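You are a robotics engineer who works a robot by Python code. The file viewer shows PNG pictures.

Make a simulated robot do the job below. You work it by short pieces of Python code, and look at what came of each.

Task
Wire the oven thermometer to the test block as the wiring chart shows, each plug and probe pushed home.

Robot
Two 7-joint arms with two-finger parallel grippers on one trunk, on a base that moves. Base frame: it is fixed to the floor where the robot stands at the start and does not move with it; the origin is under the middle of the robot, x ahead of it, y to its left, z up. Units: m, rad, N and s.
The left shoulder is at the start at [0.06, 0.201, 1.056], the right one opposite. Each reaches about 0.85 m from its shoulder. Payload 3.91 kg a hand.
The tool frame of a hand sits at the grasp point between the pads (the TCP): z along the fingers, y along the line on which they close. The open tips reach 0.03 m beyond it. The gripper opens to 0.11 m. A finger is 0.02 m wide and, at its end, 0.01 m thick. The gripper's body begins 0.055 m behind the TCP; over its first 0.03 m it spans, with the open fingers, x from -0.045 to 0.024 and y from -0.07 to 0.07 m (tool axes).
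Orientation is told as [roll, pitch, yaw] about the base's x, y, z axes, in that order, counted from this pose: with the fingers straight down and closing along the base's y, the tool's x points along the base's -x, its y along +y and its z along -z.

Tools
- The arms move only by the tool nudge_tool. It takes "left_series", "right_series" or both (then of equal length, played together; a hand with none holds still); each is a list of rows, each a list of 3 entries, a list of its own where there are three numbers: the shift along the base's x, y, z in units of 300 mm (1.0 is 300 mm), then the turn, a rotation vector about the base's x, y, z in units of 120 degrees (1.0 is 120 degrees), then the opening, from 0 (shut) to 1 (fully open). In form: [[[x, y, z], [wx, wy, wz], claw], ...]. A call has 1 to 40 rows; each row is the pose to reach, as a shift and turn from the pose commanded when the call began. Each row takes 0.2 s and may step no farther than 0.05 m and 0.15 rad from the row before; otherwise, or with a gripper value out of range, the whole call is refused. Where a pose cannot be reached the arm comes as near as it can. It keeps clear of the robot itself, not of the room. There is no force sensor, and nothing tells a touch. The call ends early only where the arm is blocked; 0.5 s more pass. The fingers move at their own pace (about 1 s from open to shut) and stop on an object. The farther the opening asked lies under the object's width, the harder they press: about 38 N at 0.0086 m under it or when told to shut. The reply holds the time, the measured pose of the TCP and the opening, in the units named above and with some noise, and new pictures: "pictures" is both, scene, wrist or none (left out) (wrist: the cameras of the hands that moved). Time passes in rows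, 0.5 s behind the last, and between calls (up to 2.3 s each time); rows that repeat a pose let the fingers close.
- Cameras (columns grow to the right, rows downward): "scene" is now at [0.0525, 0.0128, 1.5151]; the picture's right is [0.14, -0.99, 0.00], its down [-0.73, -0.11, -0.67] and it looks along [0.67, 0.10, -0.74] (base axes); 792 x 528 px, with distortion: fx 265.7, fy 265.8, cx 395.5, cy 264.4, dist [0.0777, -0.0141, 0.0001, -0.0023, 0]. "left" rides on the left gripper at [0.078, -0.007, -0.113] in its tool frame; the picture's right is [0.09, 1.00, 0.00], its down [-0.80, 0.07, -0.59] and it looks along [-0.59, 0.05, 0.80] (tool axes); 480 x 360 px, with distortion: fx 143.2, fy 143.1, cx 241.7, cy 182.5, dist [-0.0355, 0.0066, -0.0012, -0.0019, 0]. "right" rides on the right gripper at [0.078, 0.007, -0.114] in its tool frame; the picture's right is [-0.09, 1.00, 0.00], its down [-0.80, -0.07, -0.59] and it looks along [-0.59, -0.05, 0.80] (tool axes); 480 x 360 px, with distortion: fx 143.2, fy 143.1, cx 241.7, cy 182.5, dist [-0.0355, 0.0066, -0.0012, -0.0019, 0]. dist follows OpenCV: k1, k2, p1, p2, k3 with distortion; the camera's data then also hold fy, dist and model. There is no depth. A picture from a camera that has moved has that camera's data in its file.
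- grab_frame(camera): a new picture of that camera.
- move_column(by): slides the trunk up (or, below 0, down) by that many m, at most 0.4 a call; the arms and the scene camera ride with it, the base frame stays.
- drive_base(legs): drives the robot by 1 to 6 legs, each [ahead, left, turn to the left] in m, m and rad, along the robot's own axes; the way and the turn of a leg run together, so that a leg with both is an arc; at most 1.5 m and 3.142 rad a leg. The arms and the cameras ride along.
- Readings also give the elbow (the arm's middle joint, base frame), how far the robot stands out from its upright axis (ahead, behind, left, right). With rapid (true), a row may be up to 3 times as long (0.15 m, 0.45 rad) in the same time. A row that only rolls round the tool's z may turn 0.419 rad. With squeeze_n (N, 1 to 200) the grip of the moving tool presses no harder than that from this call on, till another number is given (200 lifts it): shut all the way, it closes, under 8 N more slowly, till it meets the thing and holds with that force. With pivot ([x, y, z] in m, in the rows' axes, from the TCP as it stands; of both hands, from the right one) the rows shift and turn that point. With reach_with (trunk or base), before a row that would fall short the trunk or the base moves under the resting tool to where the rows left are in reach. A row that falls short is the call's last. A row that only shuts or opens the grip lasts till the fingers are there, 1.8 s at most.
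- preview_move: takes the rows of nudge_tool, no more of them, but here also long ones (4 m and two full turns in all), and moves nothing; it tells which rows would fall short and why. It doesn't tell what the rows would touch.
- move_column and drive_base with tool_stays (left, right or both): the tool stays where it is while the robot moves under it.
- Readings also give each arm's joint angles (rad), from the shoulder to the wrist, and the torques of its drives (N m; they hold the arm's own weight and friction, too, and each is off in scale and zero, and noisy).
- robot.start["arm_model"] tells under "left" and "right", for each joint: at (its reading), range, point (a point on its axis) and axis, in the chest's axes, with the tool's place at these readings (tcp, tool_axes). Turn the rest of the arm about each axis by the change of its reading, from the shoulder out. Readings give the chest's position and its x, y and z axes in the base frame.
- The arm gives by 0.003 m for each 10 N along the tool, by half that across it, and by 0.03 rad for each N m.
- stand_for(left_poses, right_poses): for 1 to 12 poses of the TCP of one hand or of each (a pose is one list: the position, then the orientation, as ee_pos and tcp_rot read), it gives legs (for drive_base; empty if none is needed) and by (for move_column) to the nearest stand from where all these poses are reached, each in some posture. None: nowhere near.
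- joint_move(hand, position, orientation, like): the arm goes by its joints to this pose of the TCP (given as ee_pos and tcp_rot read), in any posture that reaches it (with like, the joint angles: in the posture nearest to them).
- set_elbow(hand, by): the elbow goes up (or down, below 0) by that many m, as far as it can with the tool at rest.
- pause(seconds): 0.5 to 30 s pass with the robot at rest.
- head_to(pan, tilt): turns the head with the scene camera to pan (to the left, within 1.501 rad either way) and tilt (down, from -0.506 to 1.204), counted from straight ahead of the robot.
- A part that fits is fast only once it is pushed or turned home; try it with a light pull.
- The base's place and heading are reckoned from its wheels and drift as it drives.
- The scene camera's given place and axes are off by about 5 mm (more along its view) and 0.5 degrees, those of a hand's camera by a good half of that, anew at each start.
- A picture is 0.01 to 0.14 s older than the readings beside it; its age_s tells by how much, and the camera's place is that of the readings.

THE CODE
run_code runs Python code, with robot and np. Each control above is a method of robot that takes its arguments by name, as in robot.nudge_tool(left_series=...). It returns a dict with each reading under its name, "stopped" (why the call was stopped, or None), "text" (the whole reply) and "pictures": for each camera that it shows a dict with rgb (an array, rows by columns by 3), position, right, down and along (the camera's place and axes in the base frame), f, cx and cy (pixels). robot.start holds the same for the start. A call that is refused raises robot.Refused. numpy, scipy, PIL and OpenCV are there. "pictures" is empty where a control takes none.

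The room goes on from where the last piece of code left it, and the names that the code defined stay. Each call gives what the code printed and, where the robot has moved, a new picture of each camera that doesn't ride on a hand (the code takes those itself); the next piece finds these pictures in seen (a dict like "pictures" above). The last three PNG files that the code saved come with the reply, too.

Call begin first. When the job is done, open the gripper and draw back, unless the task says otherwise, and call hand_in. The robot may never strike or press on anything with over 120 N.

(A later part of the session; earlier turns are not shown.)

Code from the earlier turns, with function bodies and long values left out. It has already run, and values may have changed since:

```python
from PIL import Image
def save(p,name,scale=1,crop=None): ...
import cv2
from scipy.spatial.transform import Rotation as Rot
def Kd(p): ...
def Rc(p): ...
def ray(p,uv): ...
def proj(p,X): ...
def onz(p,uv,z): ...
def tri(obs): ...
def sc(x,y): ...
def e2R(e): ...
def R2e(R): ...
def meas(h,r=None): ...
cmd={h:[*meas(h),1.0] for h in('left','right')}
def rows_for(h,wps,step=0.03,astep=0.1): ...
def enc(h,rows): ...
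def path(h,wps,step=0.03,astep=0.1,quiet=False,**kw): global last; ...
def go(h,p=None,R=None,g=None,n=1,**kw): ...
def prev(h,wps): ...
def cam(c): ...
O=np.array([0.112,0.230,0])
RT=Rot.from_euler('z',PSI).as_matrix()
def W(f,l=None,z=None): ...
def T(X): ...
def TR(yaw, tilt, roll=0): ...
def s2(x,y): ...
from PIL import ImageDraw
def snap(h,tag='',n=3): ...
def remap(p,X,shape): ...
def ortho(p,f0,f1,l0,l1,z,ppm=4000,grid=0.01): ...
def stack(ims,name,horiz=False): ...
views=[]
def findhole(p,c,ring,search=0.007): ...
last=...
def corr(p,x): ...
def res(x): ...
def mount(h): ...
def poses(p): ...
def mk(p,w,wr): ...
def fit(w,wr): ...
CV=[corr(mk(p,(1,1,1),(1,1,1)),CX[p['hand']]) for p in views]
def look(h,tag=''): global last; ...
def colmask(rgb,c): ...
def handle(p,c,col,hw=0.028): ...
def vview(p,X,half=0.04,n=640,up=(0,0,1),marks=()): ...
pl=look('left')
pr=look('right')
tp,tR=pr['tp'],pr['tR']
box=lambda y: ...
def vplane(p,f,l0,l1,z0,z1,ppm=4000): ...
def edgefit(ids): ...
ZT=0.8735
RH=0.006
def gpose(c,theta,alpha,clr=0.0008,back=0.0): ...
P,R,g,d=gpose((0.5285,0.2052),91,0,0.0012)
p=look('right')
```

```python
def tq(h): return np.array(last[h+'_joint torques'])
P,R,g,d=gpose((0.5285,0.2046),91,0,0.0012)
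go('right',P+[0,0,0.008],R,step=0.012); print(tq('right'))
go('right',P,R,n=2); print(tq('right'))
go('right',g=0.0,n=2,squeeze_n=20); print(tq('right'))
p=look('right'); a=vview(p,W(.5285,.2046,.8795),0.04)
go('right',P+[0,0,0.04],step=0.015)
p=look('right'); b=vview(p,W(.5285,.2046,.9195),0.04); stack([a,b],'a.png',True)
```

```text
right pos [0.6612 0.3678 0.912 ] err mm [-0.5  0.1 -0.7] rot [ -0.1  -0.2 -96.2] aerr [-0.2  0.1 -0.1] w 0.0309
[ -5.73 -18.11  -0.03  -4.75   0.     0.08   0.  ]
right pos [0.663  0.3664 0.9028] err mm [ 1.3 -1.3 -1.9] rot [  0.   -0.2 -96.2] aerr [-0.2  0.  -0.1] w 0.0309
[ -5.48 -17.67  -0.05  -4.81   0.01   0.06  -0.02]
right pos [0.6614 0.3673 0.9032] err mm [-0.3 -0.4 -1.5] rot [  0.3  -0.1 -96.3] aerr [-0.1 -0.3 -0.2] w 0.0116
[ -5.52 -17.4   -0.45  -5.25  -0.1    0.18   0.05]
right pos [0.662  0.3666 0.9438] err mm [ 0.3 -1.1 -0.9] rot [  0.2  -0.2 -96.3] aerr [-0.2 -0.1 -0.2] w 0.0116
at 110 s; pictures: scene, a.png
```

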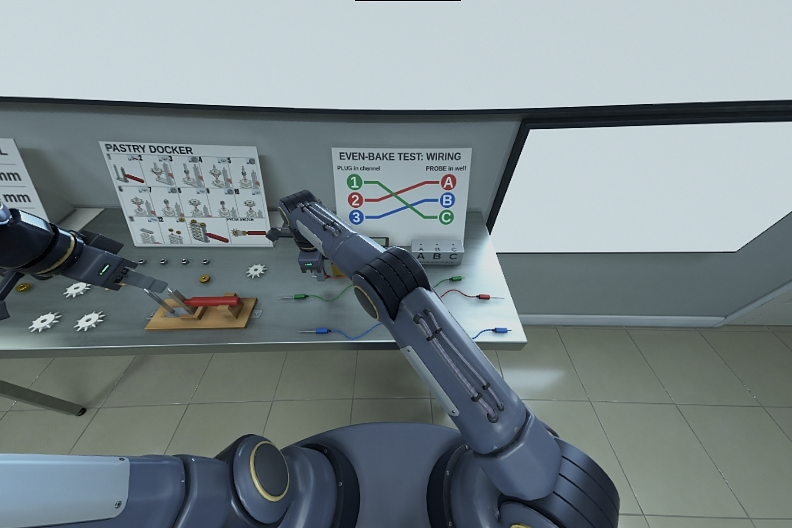

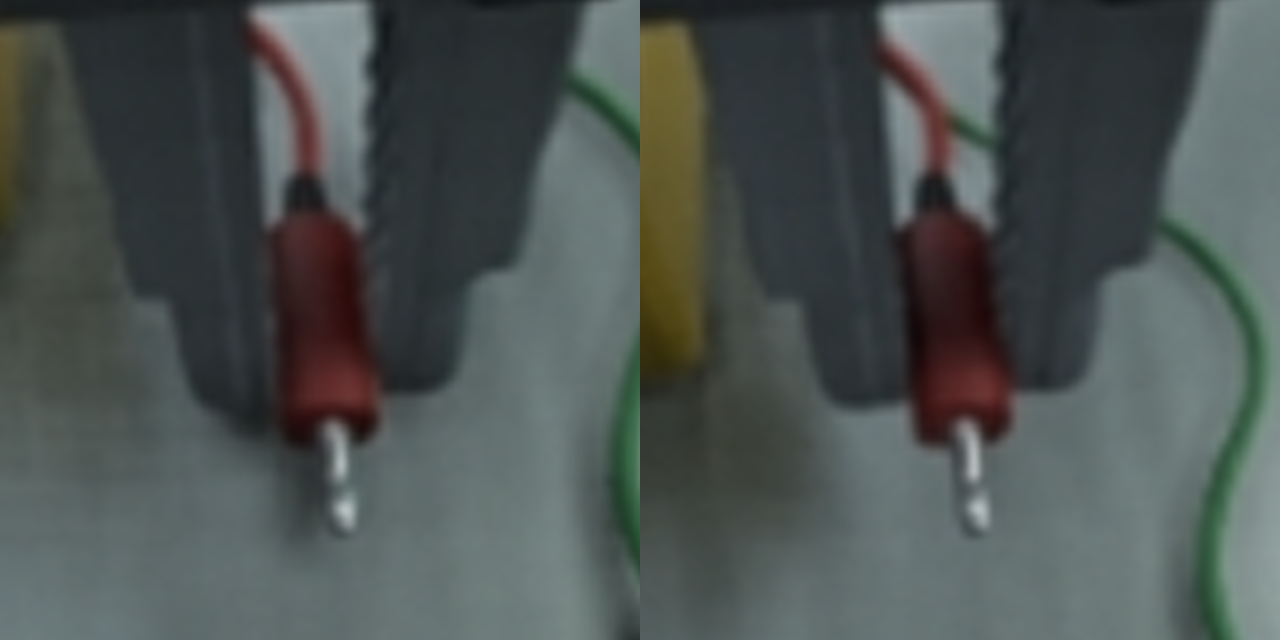

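```python
P2,R2,_,_=gpose((0.436,0.20),95,0,0.0016)
path('right',[(P+[0,0,0.05],None,None),(P2+[0,0,0.05],R2,None),(P2+[0,0,0.006],None,None),(P2,None,None,2)],step=0.012)
go('right',g=0.28,n=2)
path('right',[(P2+[0,0,0.03],None,None)],step=0.015)
go('right',W(0.40,0.10,1.08),TR(-20,15))
p=look('right'); ortho(p,0.33,0.66,-0.33,0.36,0.877,1800,0.02).save('o.png')
go('right',W(0.36,-0.38,1.1),TR(0,20))
S=cam('scene'); save(S,'s.png',4,(270,210,540,360))
```

```text
right pos [0.5696 0.3715 0.9053] err mm [ 0.2 -3.   0.2] rot [  0.1   0.1 -92.2] aerr [ 0.1 -0.1 -0.1] w 0.0116
right pos [0.5698 0.3744 0.9042] err mm [ 0.4 -0.1 -0.9] rot [  0.    0.  -92.2] aerr [ 0.   0.  -0.1] w 0.0306
right pos [0.5692 0.3746 0.9349] err mm [-0.2  0.1 -0.2] rot [  0.    0.  -92.2] aerr [ 0.   0.  -0.1] w 0.0306
right pos [0.5227 0.2801 1.08  ] err mm [1.4 0.3 0. ] rot [  0.3 -14.9 -27.2] aerr [ 0.3 -0.   0. ] w 0.0306
right pos [ 0.4226 -0.1919  1.1003] err mm [ 0.4 -0.3  0.3] rot [  0.2 -20.1  -7.6] aerr [ 0.2 -0.1 -0.4] w 0.0306
at 124 s; pictures: scene, o.png, s.png
```

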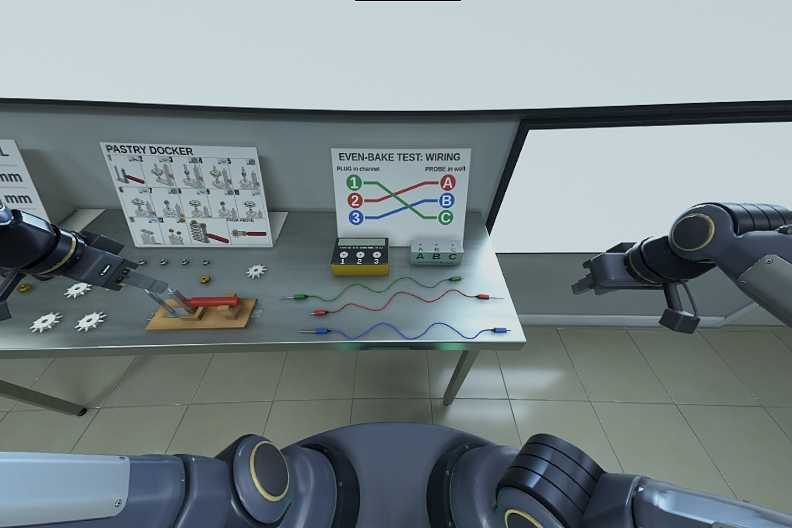

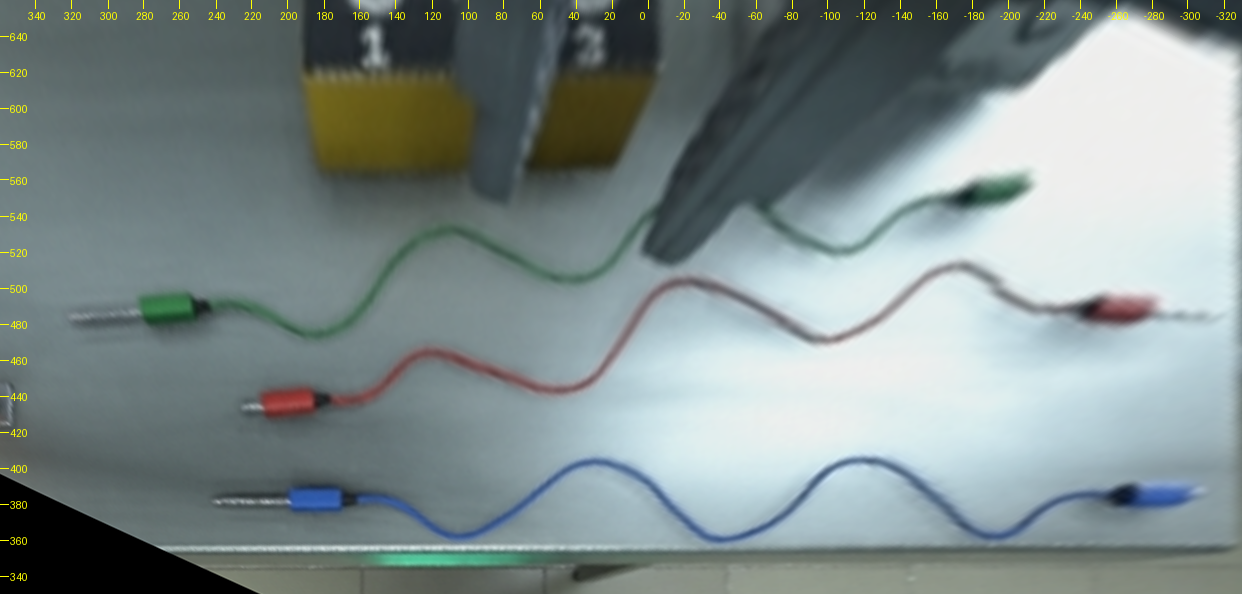

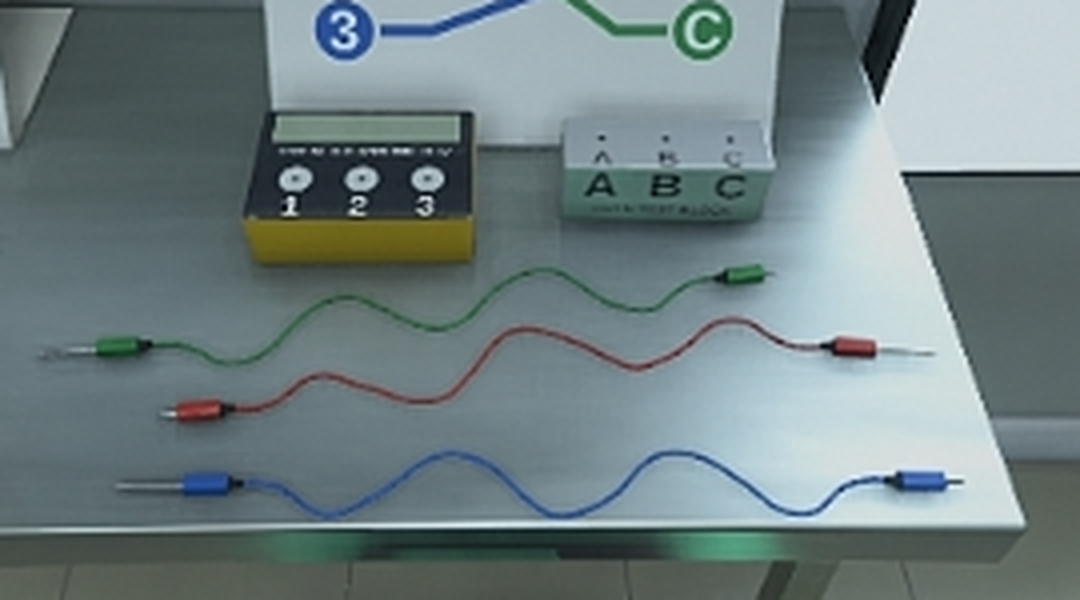

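```python
P,R,g,d=gpose((0.5533,-0.1895),-80,45,0.0012,back=0.004)
print(T(P),g)
wps=[(W(0.45,0.2,1.08),TR(30,0),0.28),(W(0.50,-0.10,1.04),TR(90,-30),0.28),(P+[0,0,0.07],R,0.28)]
prev('left',wps+[(P,R,0.28)])
path('left',wps); print(last['left_elbow'],last['left_joint angles'])
p=look('left'); print(handle(p,(0.5533,-0.1895,.8795),'g')); save(p,'a.png',2)
```

```text
[ 0.5501 -0.1716  0.903 ] [-0.0038  0.      0.0294]
every row is in reach
left pos [ 0.6372 -0.0081  0.9737] err mm [0.5 0.3 0.7] rot [ 0.2 44.7 92.7] aerr [ 0.3  0.1 -0.3] w 0.031
[0.4724, 0.3777, 1.2444] [-0.258, 1.03, 0.374, 1.276, 0.028, 0.574, 2.107]
(array([ 0.5538, -0.1891,  0.8795]), np.float64(97.06089877806193), array([0.0285, 0.0114]))
at 131 s; pictures: scene, a.png
```

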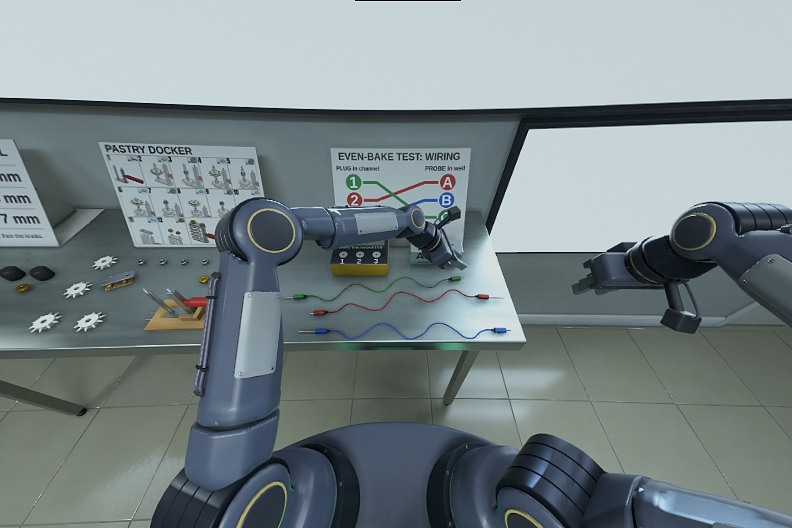

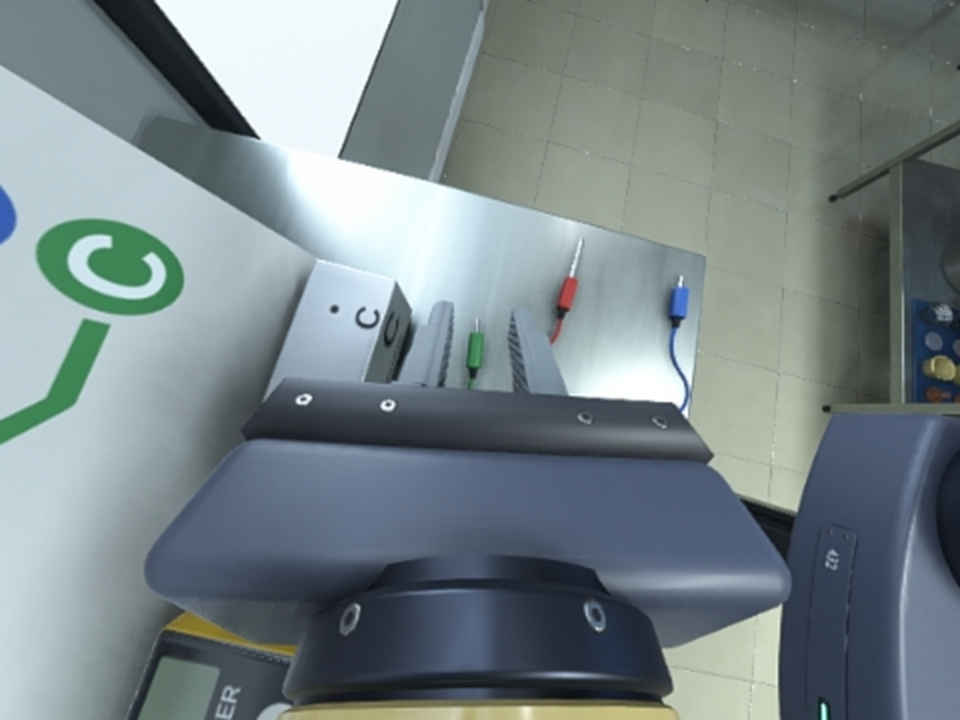

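```python
path('right',[(W(0.50,-0.40,1.05),TR(60,45),0.0),(W(0.56,-0.33,0.99),TR(90,55),0.0)]); print(last['right_elbow'])
P,R,g,d=gpose((0.5536,-0.1892),-81,45,0.0012,back=0.004)
go('left',P+[0,0,0.025],R,step=0.015)
p=look('right'); vview(p,W(0.57,-0.15,0.92),0.1,800).save('a.png')
```

```text
right pos [ 0.6268 -0.1676  0.9889] err mm [-0.1 -0.9 -1.1] rot [  0.6 -55.3  82.5] aerr [0.4 0.3 0.1] w 0.0002
[0.2995, -0.2764, 1.0998]
left pos [ 0.6378 -0.0069  0.9277] err mm [ 0.5  1.2 -0.3] rot [ 0.5 45.1 92.1] aerr [-0.2  0.3 -0.1] w 0.031
at 137 s; pictures: scene, a.png
```

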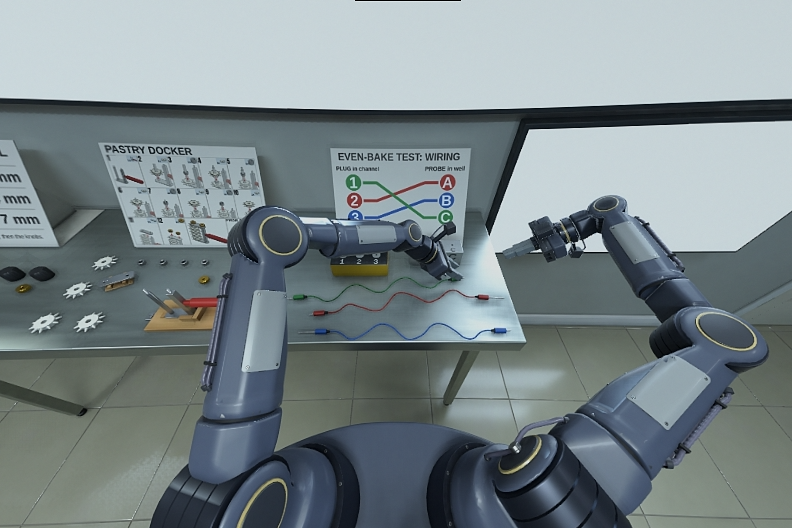

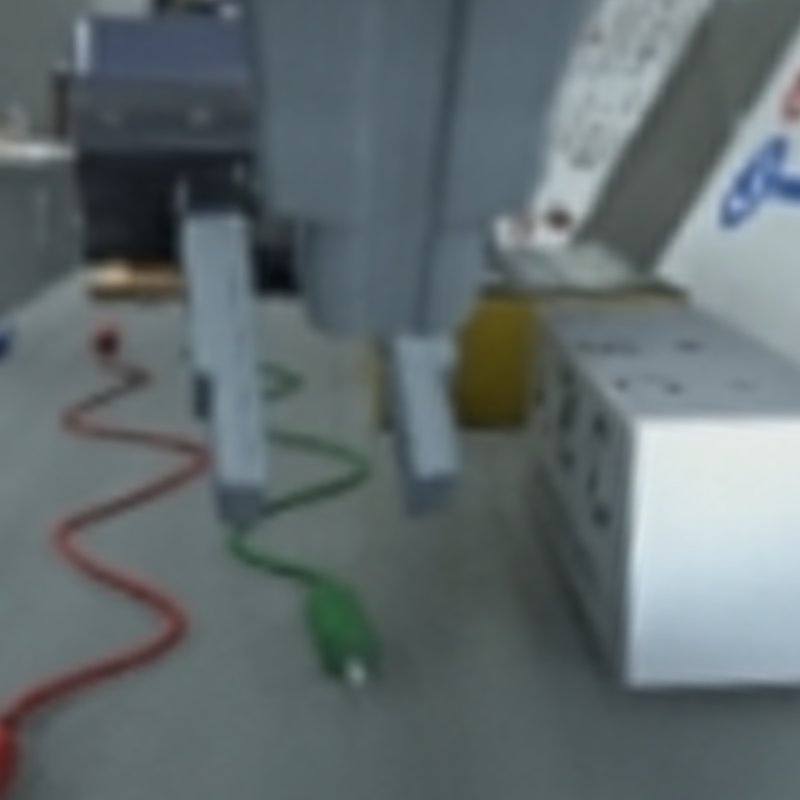

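```python
go('right',W(0.615,-0.33,1.03),TR(90,72)); print(last['right_elbow'])
p=look('right'); vview(p,W(0.59,-0.1,0.94),0.1,800).save('a.png'); print(T(p['position']))
```

```text
right pos [ 0.639  -0.1691  0.9981] err mm [-42.5   4.4 -31.9] rot [  0.3 -58.8  82.7] aerr [-13.1   1.8   0. ] w 0.0002
[0.3171, -0.2722, 1.0557]
[ 0.5786 -0.468   0.9916]
at 138 s; pictures: scene, a.png
```

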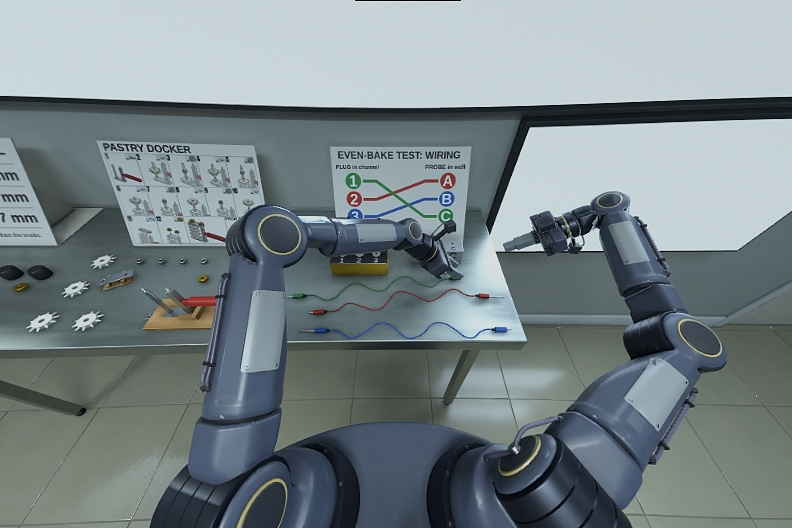

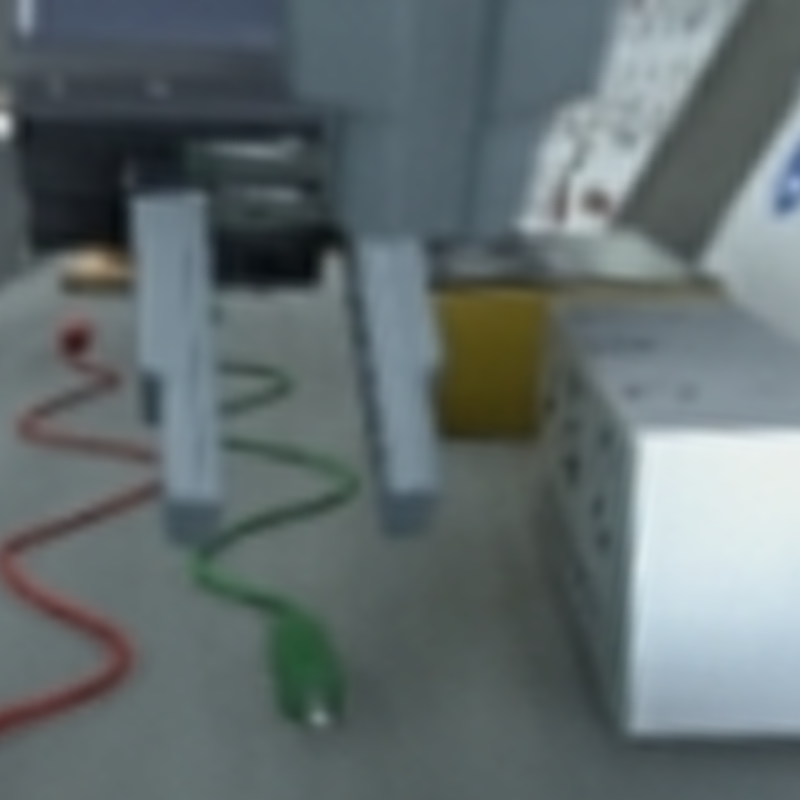

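```python
def resync(h):
    global last
    last=robot.nudge_tool(**{h+'_series':[[[0,0,0],[0,0,0],float(cmd[h][2])]]})
    p=snap(h,n=1); a=poses(p); cmd[h][0]=(a[0][0]+a[1][0])/2; cmd[h][1]=Rot.from_matrix([a[0][1],a[1][1]]).mean().as_matrix(); print('resync',T(cmd[h][0]))
_path=path
def path(h,wps,**kw):
    r=_path(h,wps,**kw); p,R=meas(h)
    if np.linalg.norm(p-cmd[h][0])>0.012: print('OFF TARGET\n',r['text'])
    return r
resync('right'); print(last['text'])
go('right',W(0.50,-0.33,1.03),TR(75,55))
go('left',P+[0,0,0.006],R,step=0.01); print(tq('left'))
go('left',P,R,n=2); print(tq('left'))
p=look('right'); a=vview(p,W(0.5536,-0.1892,0.885),0.04); print(T(look('left')['tp']),T(P))
go('left',g=0.0,n=2,squeeze_n=200)
p=look('left'); b=vview(p,W(0.5536,-0.1892,0.8795),0.04,up=RT@[0,1,0]); stack([a,b],'a.png',True)
```

```text
resync [ 0.5722 -0.3316  0.9977]
t: 138.7
left_ee_pos: [0.6375, -0.007, 0.9277]
left_tcp_rot: [0.008, 0.788, 1.605]
left_grip_width: 0.031
left_joint angles: [-0.216, 1.101, 0.389, 1.292, 0.033, 0.518, 2.032]
left_joint torques: [-5.85, -17.67, 5.05, -3.92, 0.41, -0.36, 0.08]
left_elbow: [0.4867, 0.3748, 1.2157]
right_ee_pos: [0.6391, -0.1692, 0.9978]
right_tcp_rot: [0.005, -1.028, 1.433]
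right_grip_width: 0.0002
right_joint angles: [-2.253, -1.276, -1.592, 0.826, -0.649, 1.737, -1.485]
right_joint torques: [-5.73, 16.76, 8.07, 0.61, 1.22, 0.04, -0.01]
right_elbow: [0.3145, -0.2732, 1.0597]
right joints allow a turn about the tool's z of: [4.363, -1.571]
trunk travel left (down, up): [-0.495, 0.095]
robot x, y, heading: [0.1119, 0.2298, -0.124]
stands out: [0.63, 0.287, 0.287, 0.557]
chest position: [0.1136, 0.2269, 1.0513]
chest axes: [[0.9922, -0.1243, -0.0026], [0.1243, 0.9922, 0.0014], [0.0025, -0.0017, 1.0]]
head pan, tilt: [0.002, 0.852]
right pos [ 0.5688 -0.1585  1.0321] err mm [1.5 0.8 2.1] rot [ -0.2 -55.2  68.2] aerr [ 0.2 -0.2  0.1] w 0.0002
left pos [ 0.6362 -0.0067  0.9097] err mm [-1.1  1.4  0.7] rot [ 0.5 45.1 92. ] aerr [-0.2  0.3 -0.3] w 0.031
[ -5.64 -17.4    5.02  -3.91   0.4   -0.35   0.05]
left pos [ 0.6366 -0.0077  0.9042] err mm [-0.7  0.4  1.2] rot [ 0.5 45.1 92. ] aerr [-0.2  0.3 -0.3] w 0.031
[ -5.78 -17.55   5.16  -3.69   0.38  -0.42   0.05]
[ 0.5506 -0.1712  0.9036] [ 0.5508 -0.1713  0.903 ]
left pos [ 0.6365 -0.0077  0.9042] err mm [-0.8  0.4  1.2] rot [ 0.4 45.  92. ] aerr [-0.   0.3 -0.2] w 0.0111
at 144 s; pictures: scene, a.png
```

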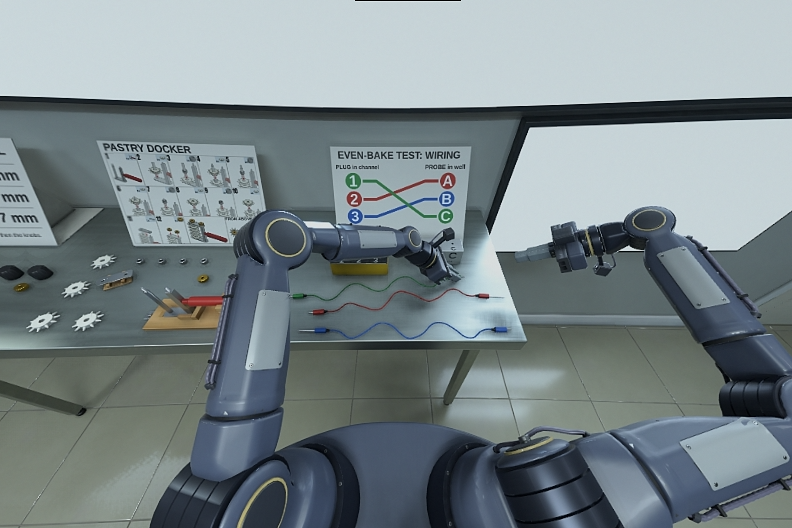

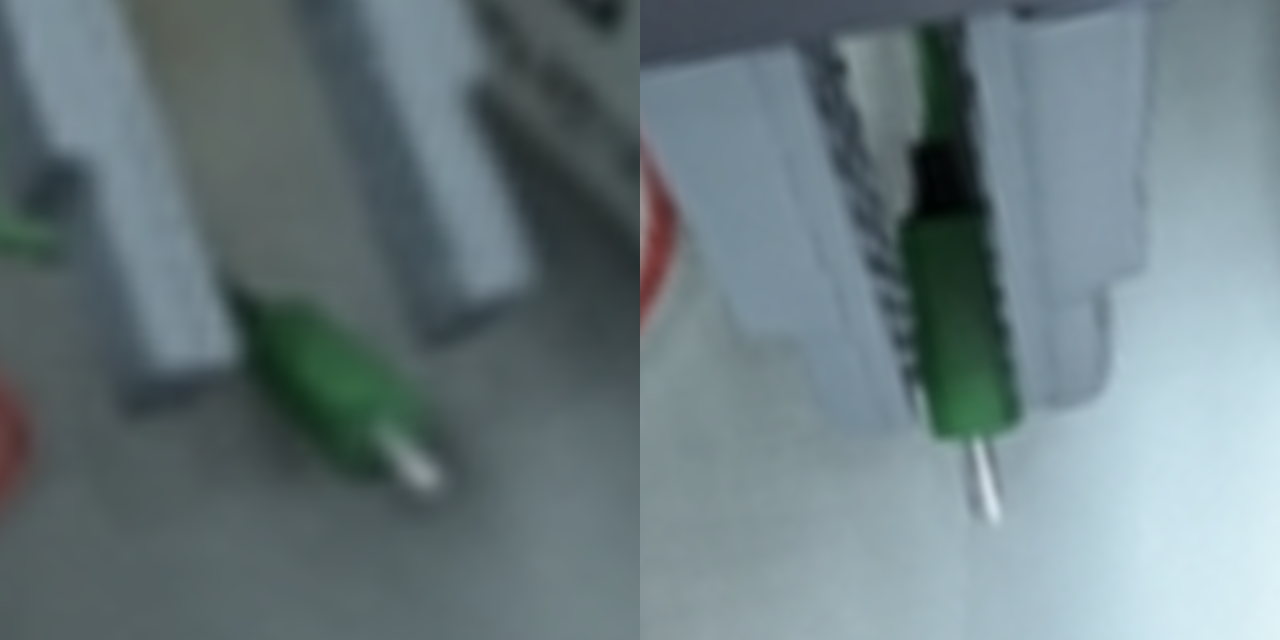

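```python
path('left',[(P+[0,0,0.03],None,None)],step=0.012)
path('left',[(W(0.53,-0.13,1.0),TR(90,-40),None),(W(0.52,-0.08,1.02),TR(45,0),None),(W(0.52,-0.05,1.02),TR(0,45),None)],step=0.02,astep=0.08)
print(last['left_elbow'])
path('right',[(W(0.50,-0.25,1.05),TR(80,60),None),(W(0.50,-0.17,1.05),TR(80,65),None)]); print(last['right_elbow'])
pl=look('left'); pr=look('right')
def plugmarks(tp,tR,g,d,L):
    c=tp+tR@g; D=tR@d
    return [c-0.0142*D,c,c+0.0142*D,c+(0.0142+L)*D]
M=plugmarks(pl['tp'],pl['tR'],g,d,0.013)
stack([vview(pl,M[1],0.04,marks=M),vview(pr,M[1],0.04,marks=M)],'a.png',True); save(pr['rgb'][::-1,::-1],'b.png',2)
```

```text
left pos [ 0.6362 -0.0078  0.9344] err mm [-1.1  0.3  1.4] rot [ 0.4 45.  92. ] aerr [-0.   0.3 -0.2] w 0.0111
left pos [0.6221 0.1159 1.0214] err mm [ 0.3 -0.2  1.4] rot [  0.1 -44.6  -7.2] aerr [ 0.1  0.4 -0. ] w 0.0111
[0.3503, 0.359, 1.3425]
right pos [0.5874 0.0008 1.0539] err mm [0.3 1.3 3.9] rot [ -0.4 -65.1  73.9] aerr [ 0.1 -0.2  0.6] w 0.0002
[0.2518, -0.2974, 1.0731]
at 154 s; pictures: scene, a.png, b.png
```

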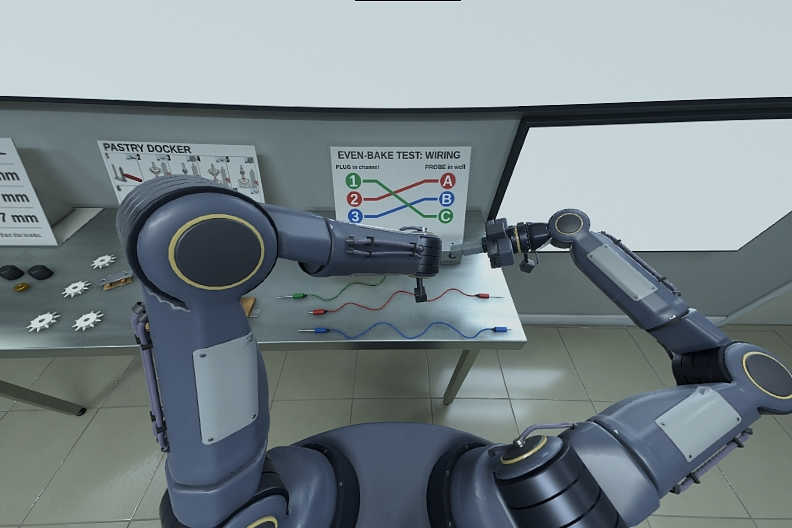

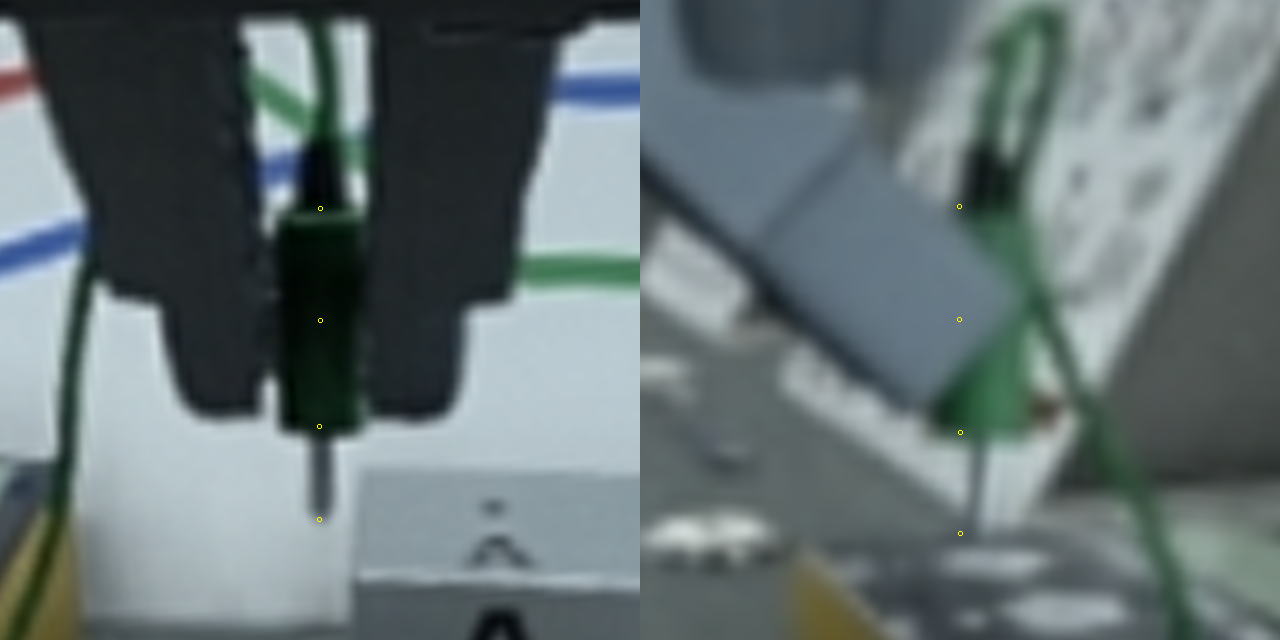

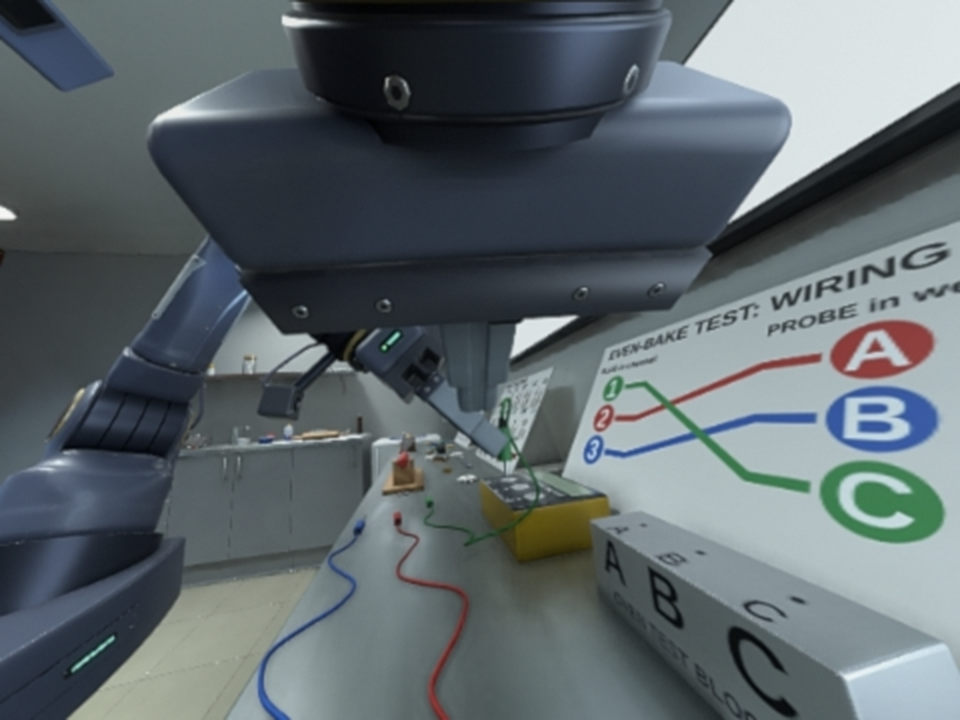

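```python
go('right',W(0.525,-0.135,1.062),TR(85,62))
pr=look('right'); pl=look('left'); print(T(pr['position']))
def fbox(tp,tR,y): return [tp+tR@np.array(v) for v in[(.01,y,.005),(.01,y,.03),(-.01,y,.03),(-.01,y,.005)]]
M=plugmarks(pl['tp'],pl['tR'],g,d,0.013)
a=vview(pr,M[1],0.032); b=vview(pr,M[1],0.032,marks=M+[fbox(pl['tp'],pl['tR'],-0.0155)])
stack([a,b],'a.png',True)
print([np.round((x[0]-cmd['right'][0])*1e3,1) for x in poses(views[pr['id']])])
```

```text
right pos [0.6173 0.0325 1.0626] err mm [1.  1.4 0.6] rot [  0.3 -62.2  78.1] aerr [0.2 0.1 0.5] w 0.0002
[ 0.5064 -0.271   1.0483]
[array([-1.1, -0.8,  0.9]), array([1.1, 1.3, 0.6]), array([0., 0., 0.])]
at 156 s; pictures: scene, a.png
```

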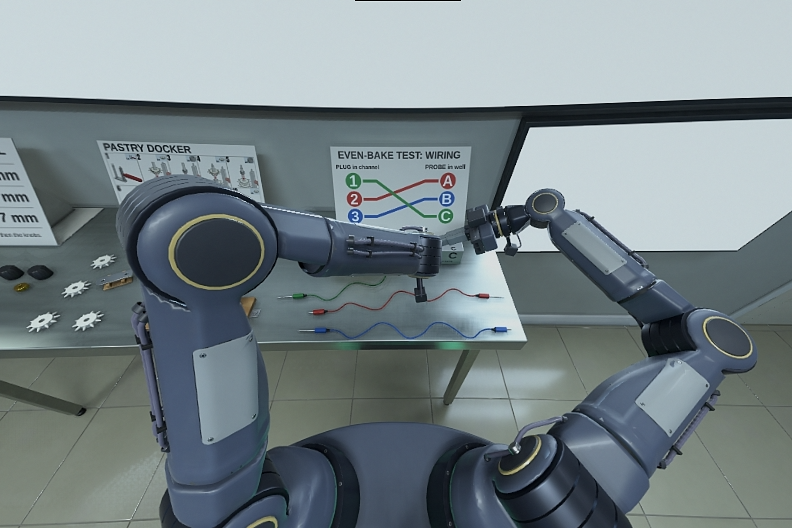

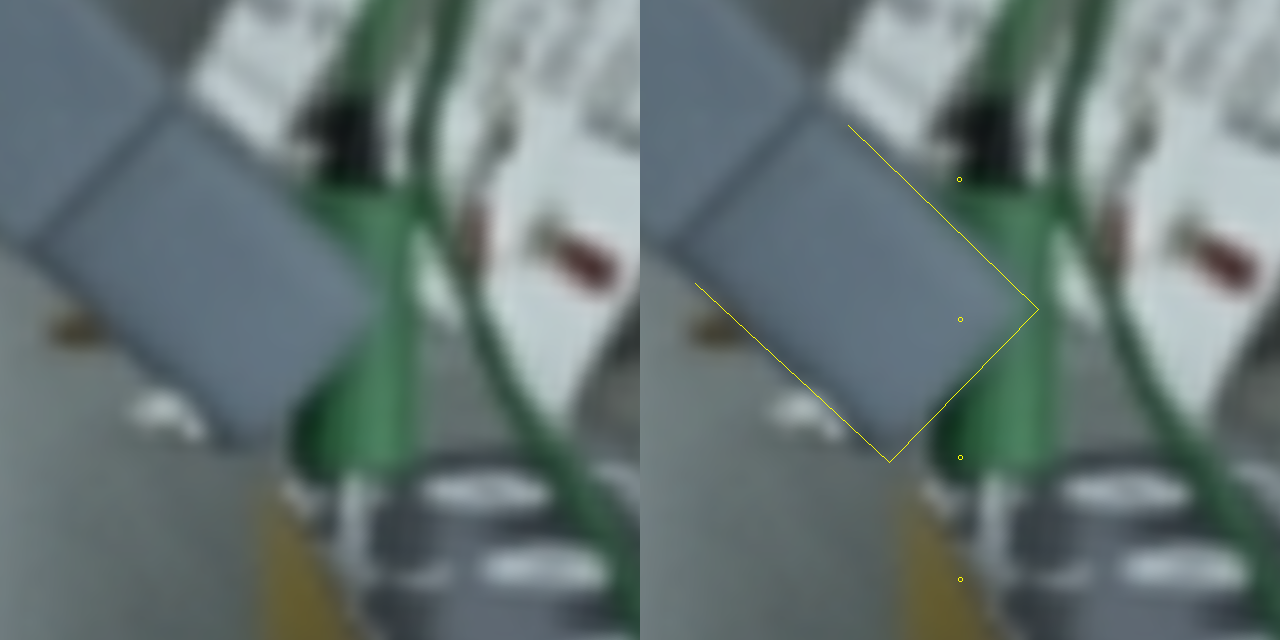

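```python
go('right',W(0.50,-0.33,1.04),TR(75,55))
P,R,g,d=gpose((0.545,-0.175),-80,45,0.0012,back=0.004)
path('left',[(W(0.52,-0.08,1.02),TR(45,0),None),(W(0.53,-0.13,1.0),TR(90,-40),None),(P+[0,0,0.03],R,None)],step=0.02,astep=0.08)
for dz in (0.008,0.003,0.0015,0.0005):
    go('left',P+[0,0,dz],R,step=0.01); print(dz,tq('left'))
p=look('right'); vview(p,W(0.545,-0.175,0.885),0.05).save('a.png')
```

```text
right pos [ 0.5683 -0.1582  1.0425] err mm [1.  1.1 2.5] rot [  0.  -55.3  68.4] aerr [ 0.3 -0.1  0.5] w 0.0002
left pos [0.6295 0.0072 0.9335] err mm [-0.8  0.1  0.5] rot [ 0.5 44.9 92.8] aerr [ 0.1  0.3 -0.4] w 0.0111
left pos [0.6306 0.0071 0.9121] err mm [0.3 0.  1.1] rot [ 0.5 44.9 92.8] aerr [ 0.1  0.4 -0.4] w 0.0111
0.008 [ -5.83 -17.64   5.04  -3.54   0.41  -0.39   0.11]
left pos [0.6292 0.0079 0.9058] err mm [-1.1  0.8 -0.2] rot [ 0.5 44.9 92.8] aerr [ 0.1  0.4 -0.4] w 0.0111
0.003 [ -5.88 -17.6    5.16  -3.51   0.39  -0.39   0.09]
left pos [0.632  0.0071 0.9045] err mm [1.7 0.  0. ] rot [ 0.3 44.9 92.8] aerr [ 0.1  0.2 -0.3] w 0.0111
0.0015 [ -5.58 -17.16   5.41  -3.54   0.42  -0.4    0.06]
left pos [0.6299 0.0075 0.9042] err mm [-0.4  0.4  0.7] rot [ 0.3 44.9 92.8] aerr [ 0.1  0.2 -0.3] w 0.0111
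0.0005 [ -5.47 -17.06   5.3   -3.51   0.39  -0.4    0.05]
at 168 s; pictures: scene, a.png
```

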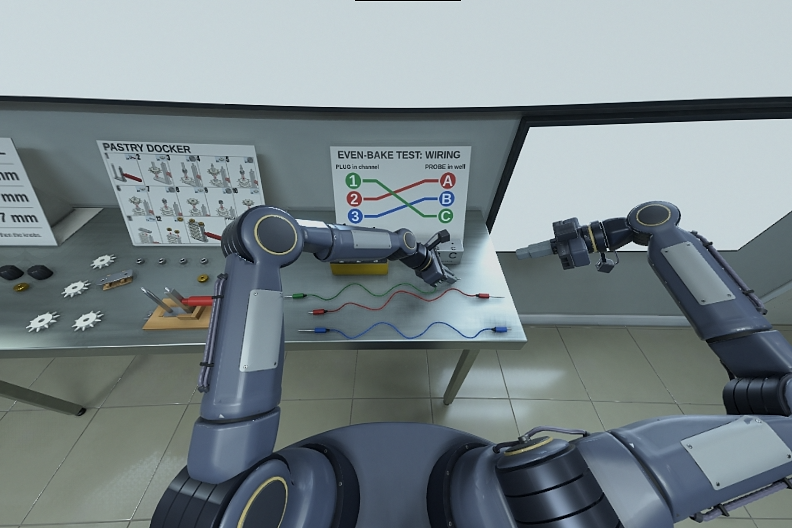

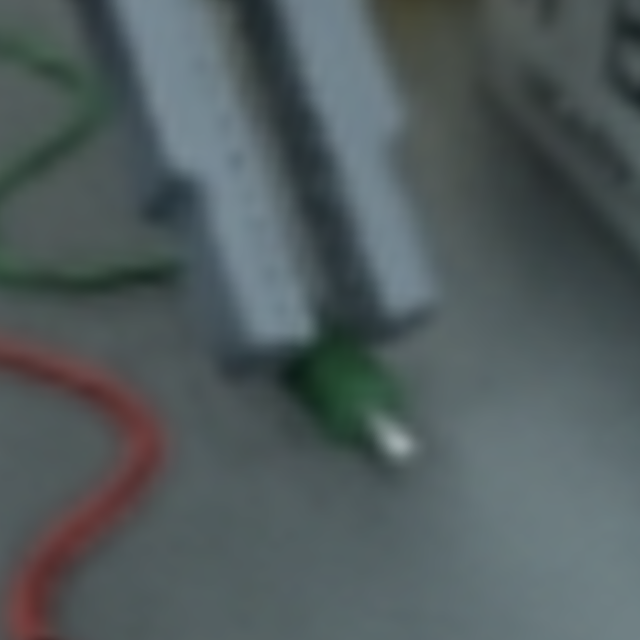

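```python
AM=robot.start['arm_model']
def fk(h,r=None):
    r=r or last; m=AM[h]; q=np.array(r[h+'_joint angles'])-m['at']; Rr=np.eye(3); t=np.zeros(3); pts=[];axs=[]
    for i in range(7):
        p=Rr@np.array(m['point'][i])+t; a=Rr@np.array(m['axis'][i]); pts.append(p);axs.append(a)
        Q=Rot.from_rotvec(a/np.linalg.norm(a)*q[i]).as_matrix(); Rr=Q@Rr; t=Q@(t-p)+p
    C=np.array(r['chest axes']).T; c=np.array(r['chest position'])
    return np.array(pts)@C.T+c,np.array(axs)@C.T,C@(Rr@np.array(m['tcp'])+t)+c
def force(h,t0,tip=None):
    pts,axs,tcp=fk(h); X=tcp if tip is None else tip
    J=np.array([np.cross(a,X-p) for p,a in zip(pts,axs)]); w=1/np.array([.3,.3,.25,.2,.06,.06,.06])
    F=np.linalg.lstsq(J*w[:,None],-(tq(h)-t0)*w,rcond=None)[0]   # force on the hand
    return F@RT
print(fk('left')[2],last['left_ee_pos'])
go('left',g=0.22,n=2)
go('left',P+[0,0,0.002],R); go('left',P,R); t0=tq('left')
for k in range(1,9):
    go('left',P+[0,0,-0.0008*k],R,quiet=True); F=force('left',t0); print(k,round(cmd['left'][0][2],4),last['left_ee_pos'][2],F.round(1),tq('left')-t0)
    if F[2]>3: break
```

```text
[0.6291 0.0068 0.9052] [0.6298, 0.0075, 0.9042]
left pos [0.6299 0.0075 0.9043] err mm [-0.4  0.4  0.8] rot [ 0.5 44.8 92.8] aerr [ 0.2  0.3 -0.4] w 0.0242
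left pos [0.6302 0.0077 0.9043] err mm [-0.1  0.6 -0.7] rot [ 0.5 44.8 92.8] aerr [ 0.2  0.3 -0.4] w 0.0242
left pos [0.6312 0.0075 0.9031] err mm [0.9 0.4 0.1] rot [ 0.5 44.8 92.8] aerr [ 0.2  0.3 -0.4] w 0.0242
1 0.9022 0.903 [ 0.2 -0.1  0.1] [0.11 0.11 0.   0.08 0.01 0.04 0.01]
2 0.9014 0.9016 [ 0.1 -0.1  0.2] [0.25 0.16 0.02 0.07 0.   0.03 0.02]
3 0.9006 0.9005 [ 1.2 -1.8 -2. ] [-0.02 -1.13 -0.01  0.22  0.03  0.14  0.03]
4 0.8998 0.9002 [ 0.2 -0.2 -0.3] [ 0.01 -0.18  0.15  0.1  -0.03  0.01  0.02]
5 0.899 0.8984 [ 0.3 -0.3 -0.2] [ 0.21 -0.05  0.19  0.19  0.    0.04  0.  ]
6 0.8982 0.8983 [ 0.7 -0.8 -0.7] [-0.21 -0.34 -0.07  0.05 -0.01  0.12  0.04]
7 0.8974 0.899 [-0.   0.2  1.7] [ 0.6   0.93 -0.21  0.59 -0.08  0.06  0.02]
8 0.8966 0.8989 [-0.2  0.6  4.8] [ 1.03  2.63 -1.14  1.18 -0.19  0.21  0.05]
at 174 s; pictures: scene
```

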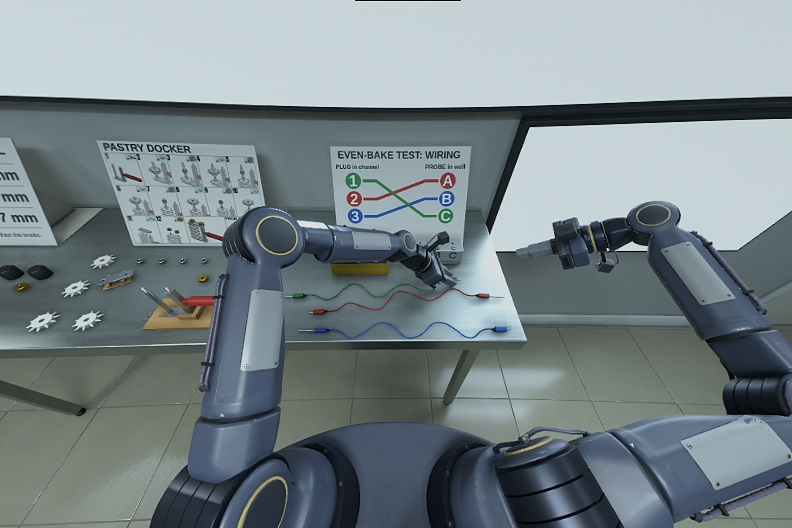

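```python
ZG=0.8984
Pg=P.copy(); Pg[2]=ZG
go('left',Pg,R); print(force('left',t0))
p=look('left'); hd=handle(p,(0.545,-0.175,.8785),'g'); print(hd); a=vview(p,W(0.545,-0.175,0.8785),0.04,up=RT@[0,1,0])
go('left',g=0.0,n=2); print(force('left',t0))
p=look('left'); b=vview(p,W(0.545,-0.175,0.8785),0.04,up=RT@[0,1,0]); stack([a,b],'a.png',True)
g=R.T@(W(0.545,-0.175,0.8785)-Pg); print(g)
```

```text
left pos [0.6298 0.0076 0.899 ] err mm [-0.5  0.5  0.6] rot [ 0.3 44.9 92.9] aerr [ 0.1  0.2 -0.2] w 0.0237
[ 1.4897 -2.1413 -0.8484]
(array([ 0.5467, -0.1763,  0.8785]), np.float64(85.20657109968421), array([0.0293, 0.0122]))
left pos [0.6301 0.0068 0.8987] err mm [-0.2 -0.3  0.3] rot [-0.2 44.7 92.3] aerr [ 0.3 -0.1 -0.4] w 0.0115
[ 0.3052 -0.5794 -0.1927]
[-0.0012 -0.      0.0269]
at 176 s; pictures: scene, a.png
```

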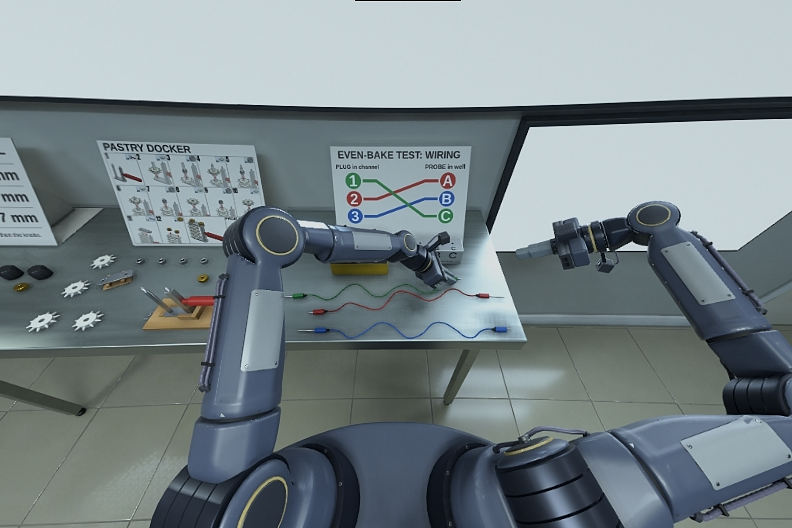

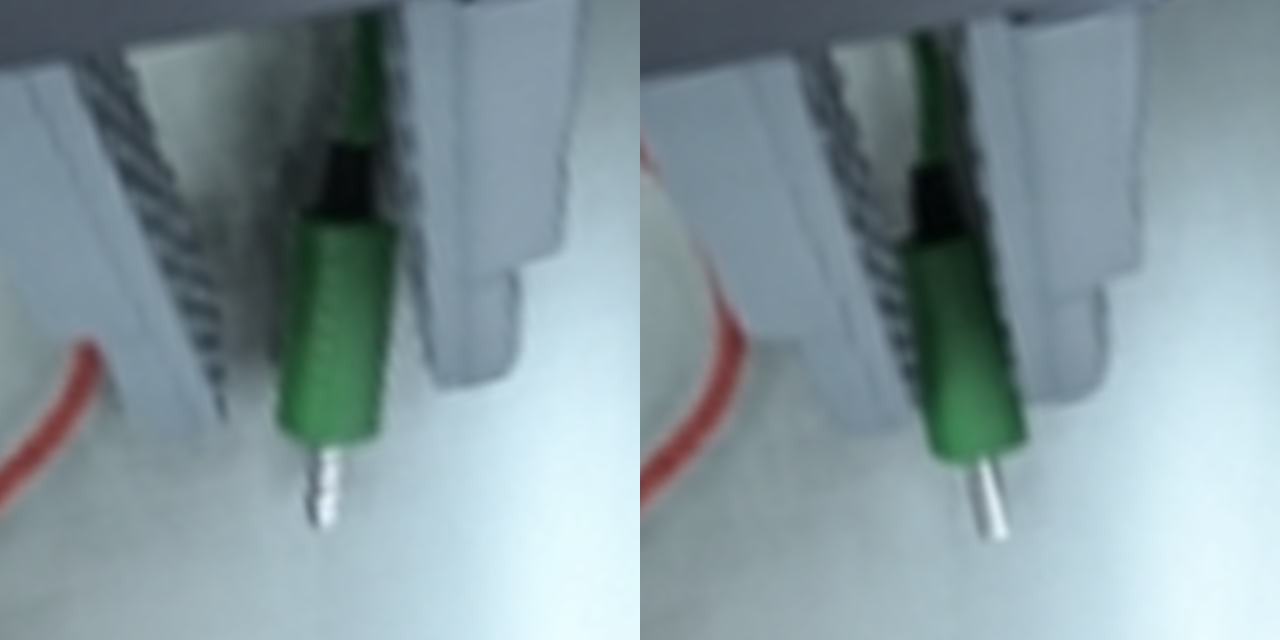

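```python
g=g+0.003*d
path('left',[(Pg+[0,0,0.03],None,None)],step=0.012)
path('left',[(W(0.53,-0.13,1.0),TR(90,-40),None),(W(0.52,-0.08,1.02),TR(45,0),None),(W(0.52,-0.05,1.045),TR(0,45),None)],step=0.02,astep=0.08)
path('right',[(W(0.50,-0.25,1.06),TR(80,60),None),(W(0.525,-0.135,1.062),TR(85,70),None)]); print(last['right_elbow'])
def inspect(h,o,g,d,L,half=0.036,name='a.png',mid=0.0):
    ph=look(h); po=look(o)
    M=plugmarks(ph['tp'],ph['tR'],g,d,L); c=M[1]+ph['tR']@d*mid
    sg=np.sign((po['position']-ph['tp'])@ph['tR'][:,1])
    ims=[vview(ph,c,half,marks=M),vview(po,c,half,marks=M+[fbox(ph['tp'],ph['tR'],sg*0.0155)])]
    stack(ims,name,True); return ph,po,ims
ph,po,ims=inspect('left','right',g,d,0.013)
```

```text
left pos [0.6292 0.0072 0.9284] err mm [-1.1  0.1  0. ] rot [-0.2 44.7 92.4] aerr [ 0.3 -0.1 -0.4] w 0.0116
left pos [0.6212 0.1173 1.046 ] err mm [-0.6  1.2  1. ] rot [  0.1 -45.   -7.4] aerr [ 0.  -0.  -0.2] w 0.0115
right pos [0.6156 0.033  1.0639] err mm [-0.7  1.9  1.9] rot [ -0.8 -70.1  79.1] aerr [ 0.  -0.3  0.4] w 0.0002
[0.296, -0.278, 1.0702]
at 186 s; pictures: scene, a.png
```

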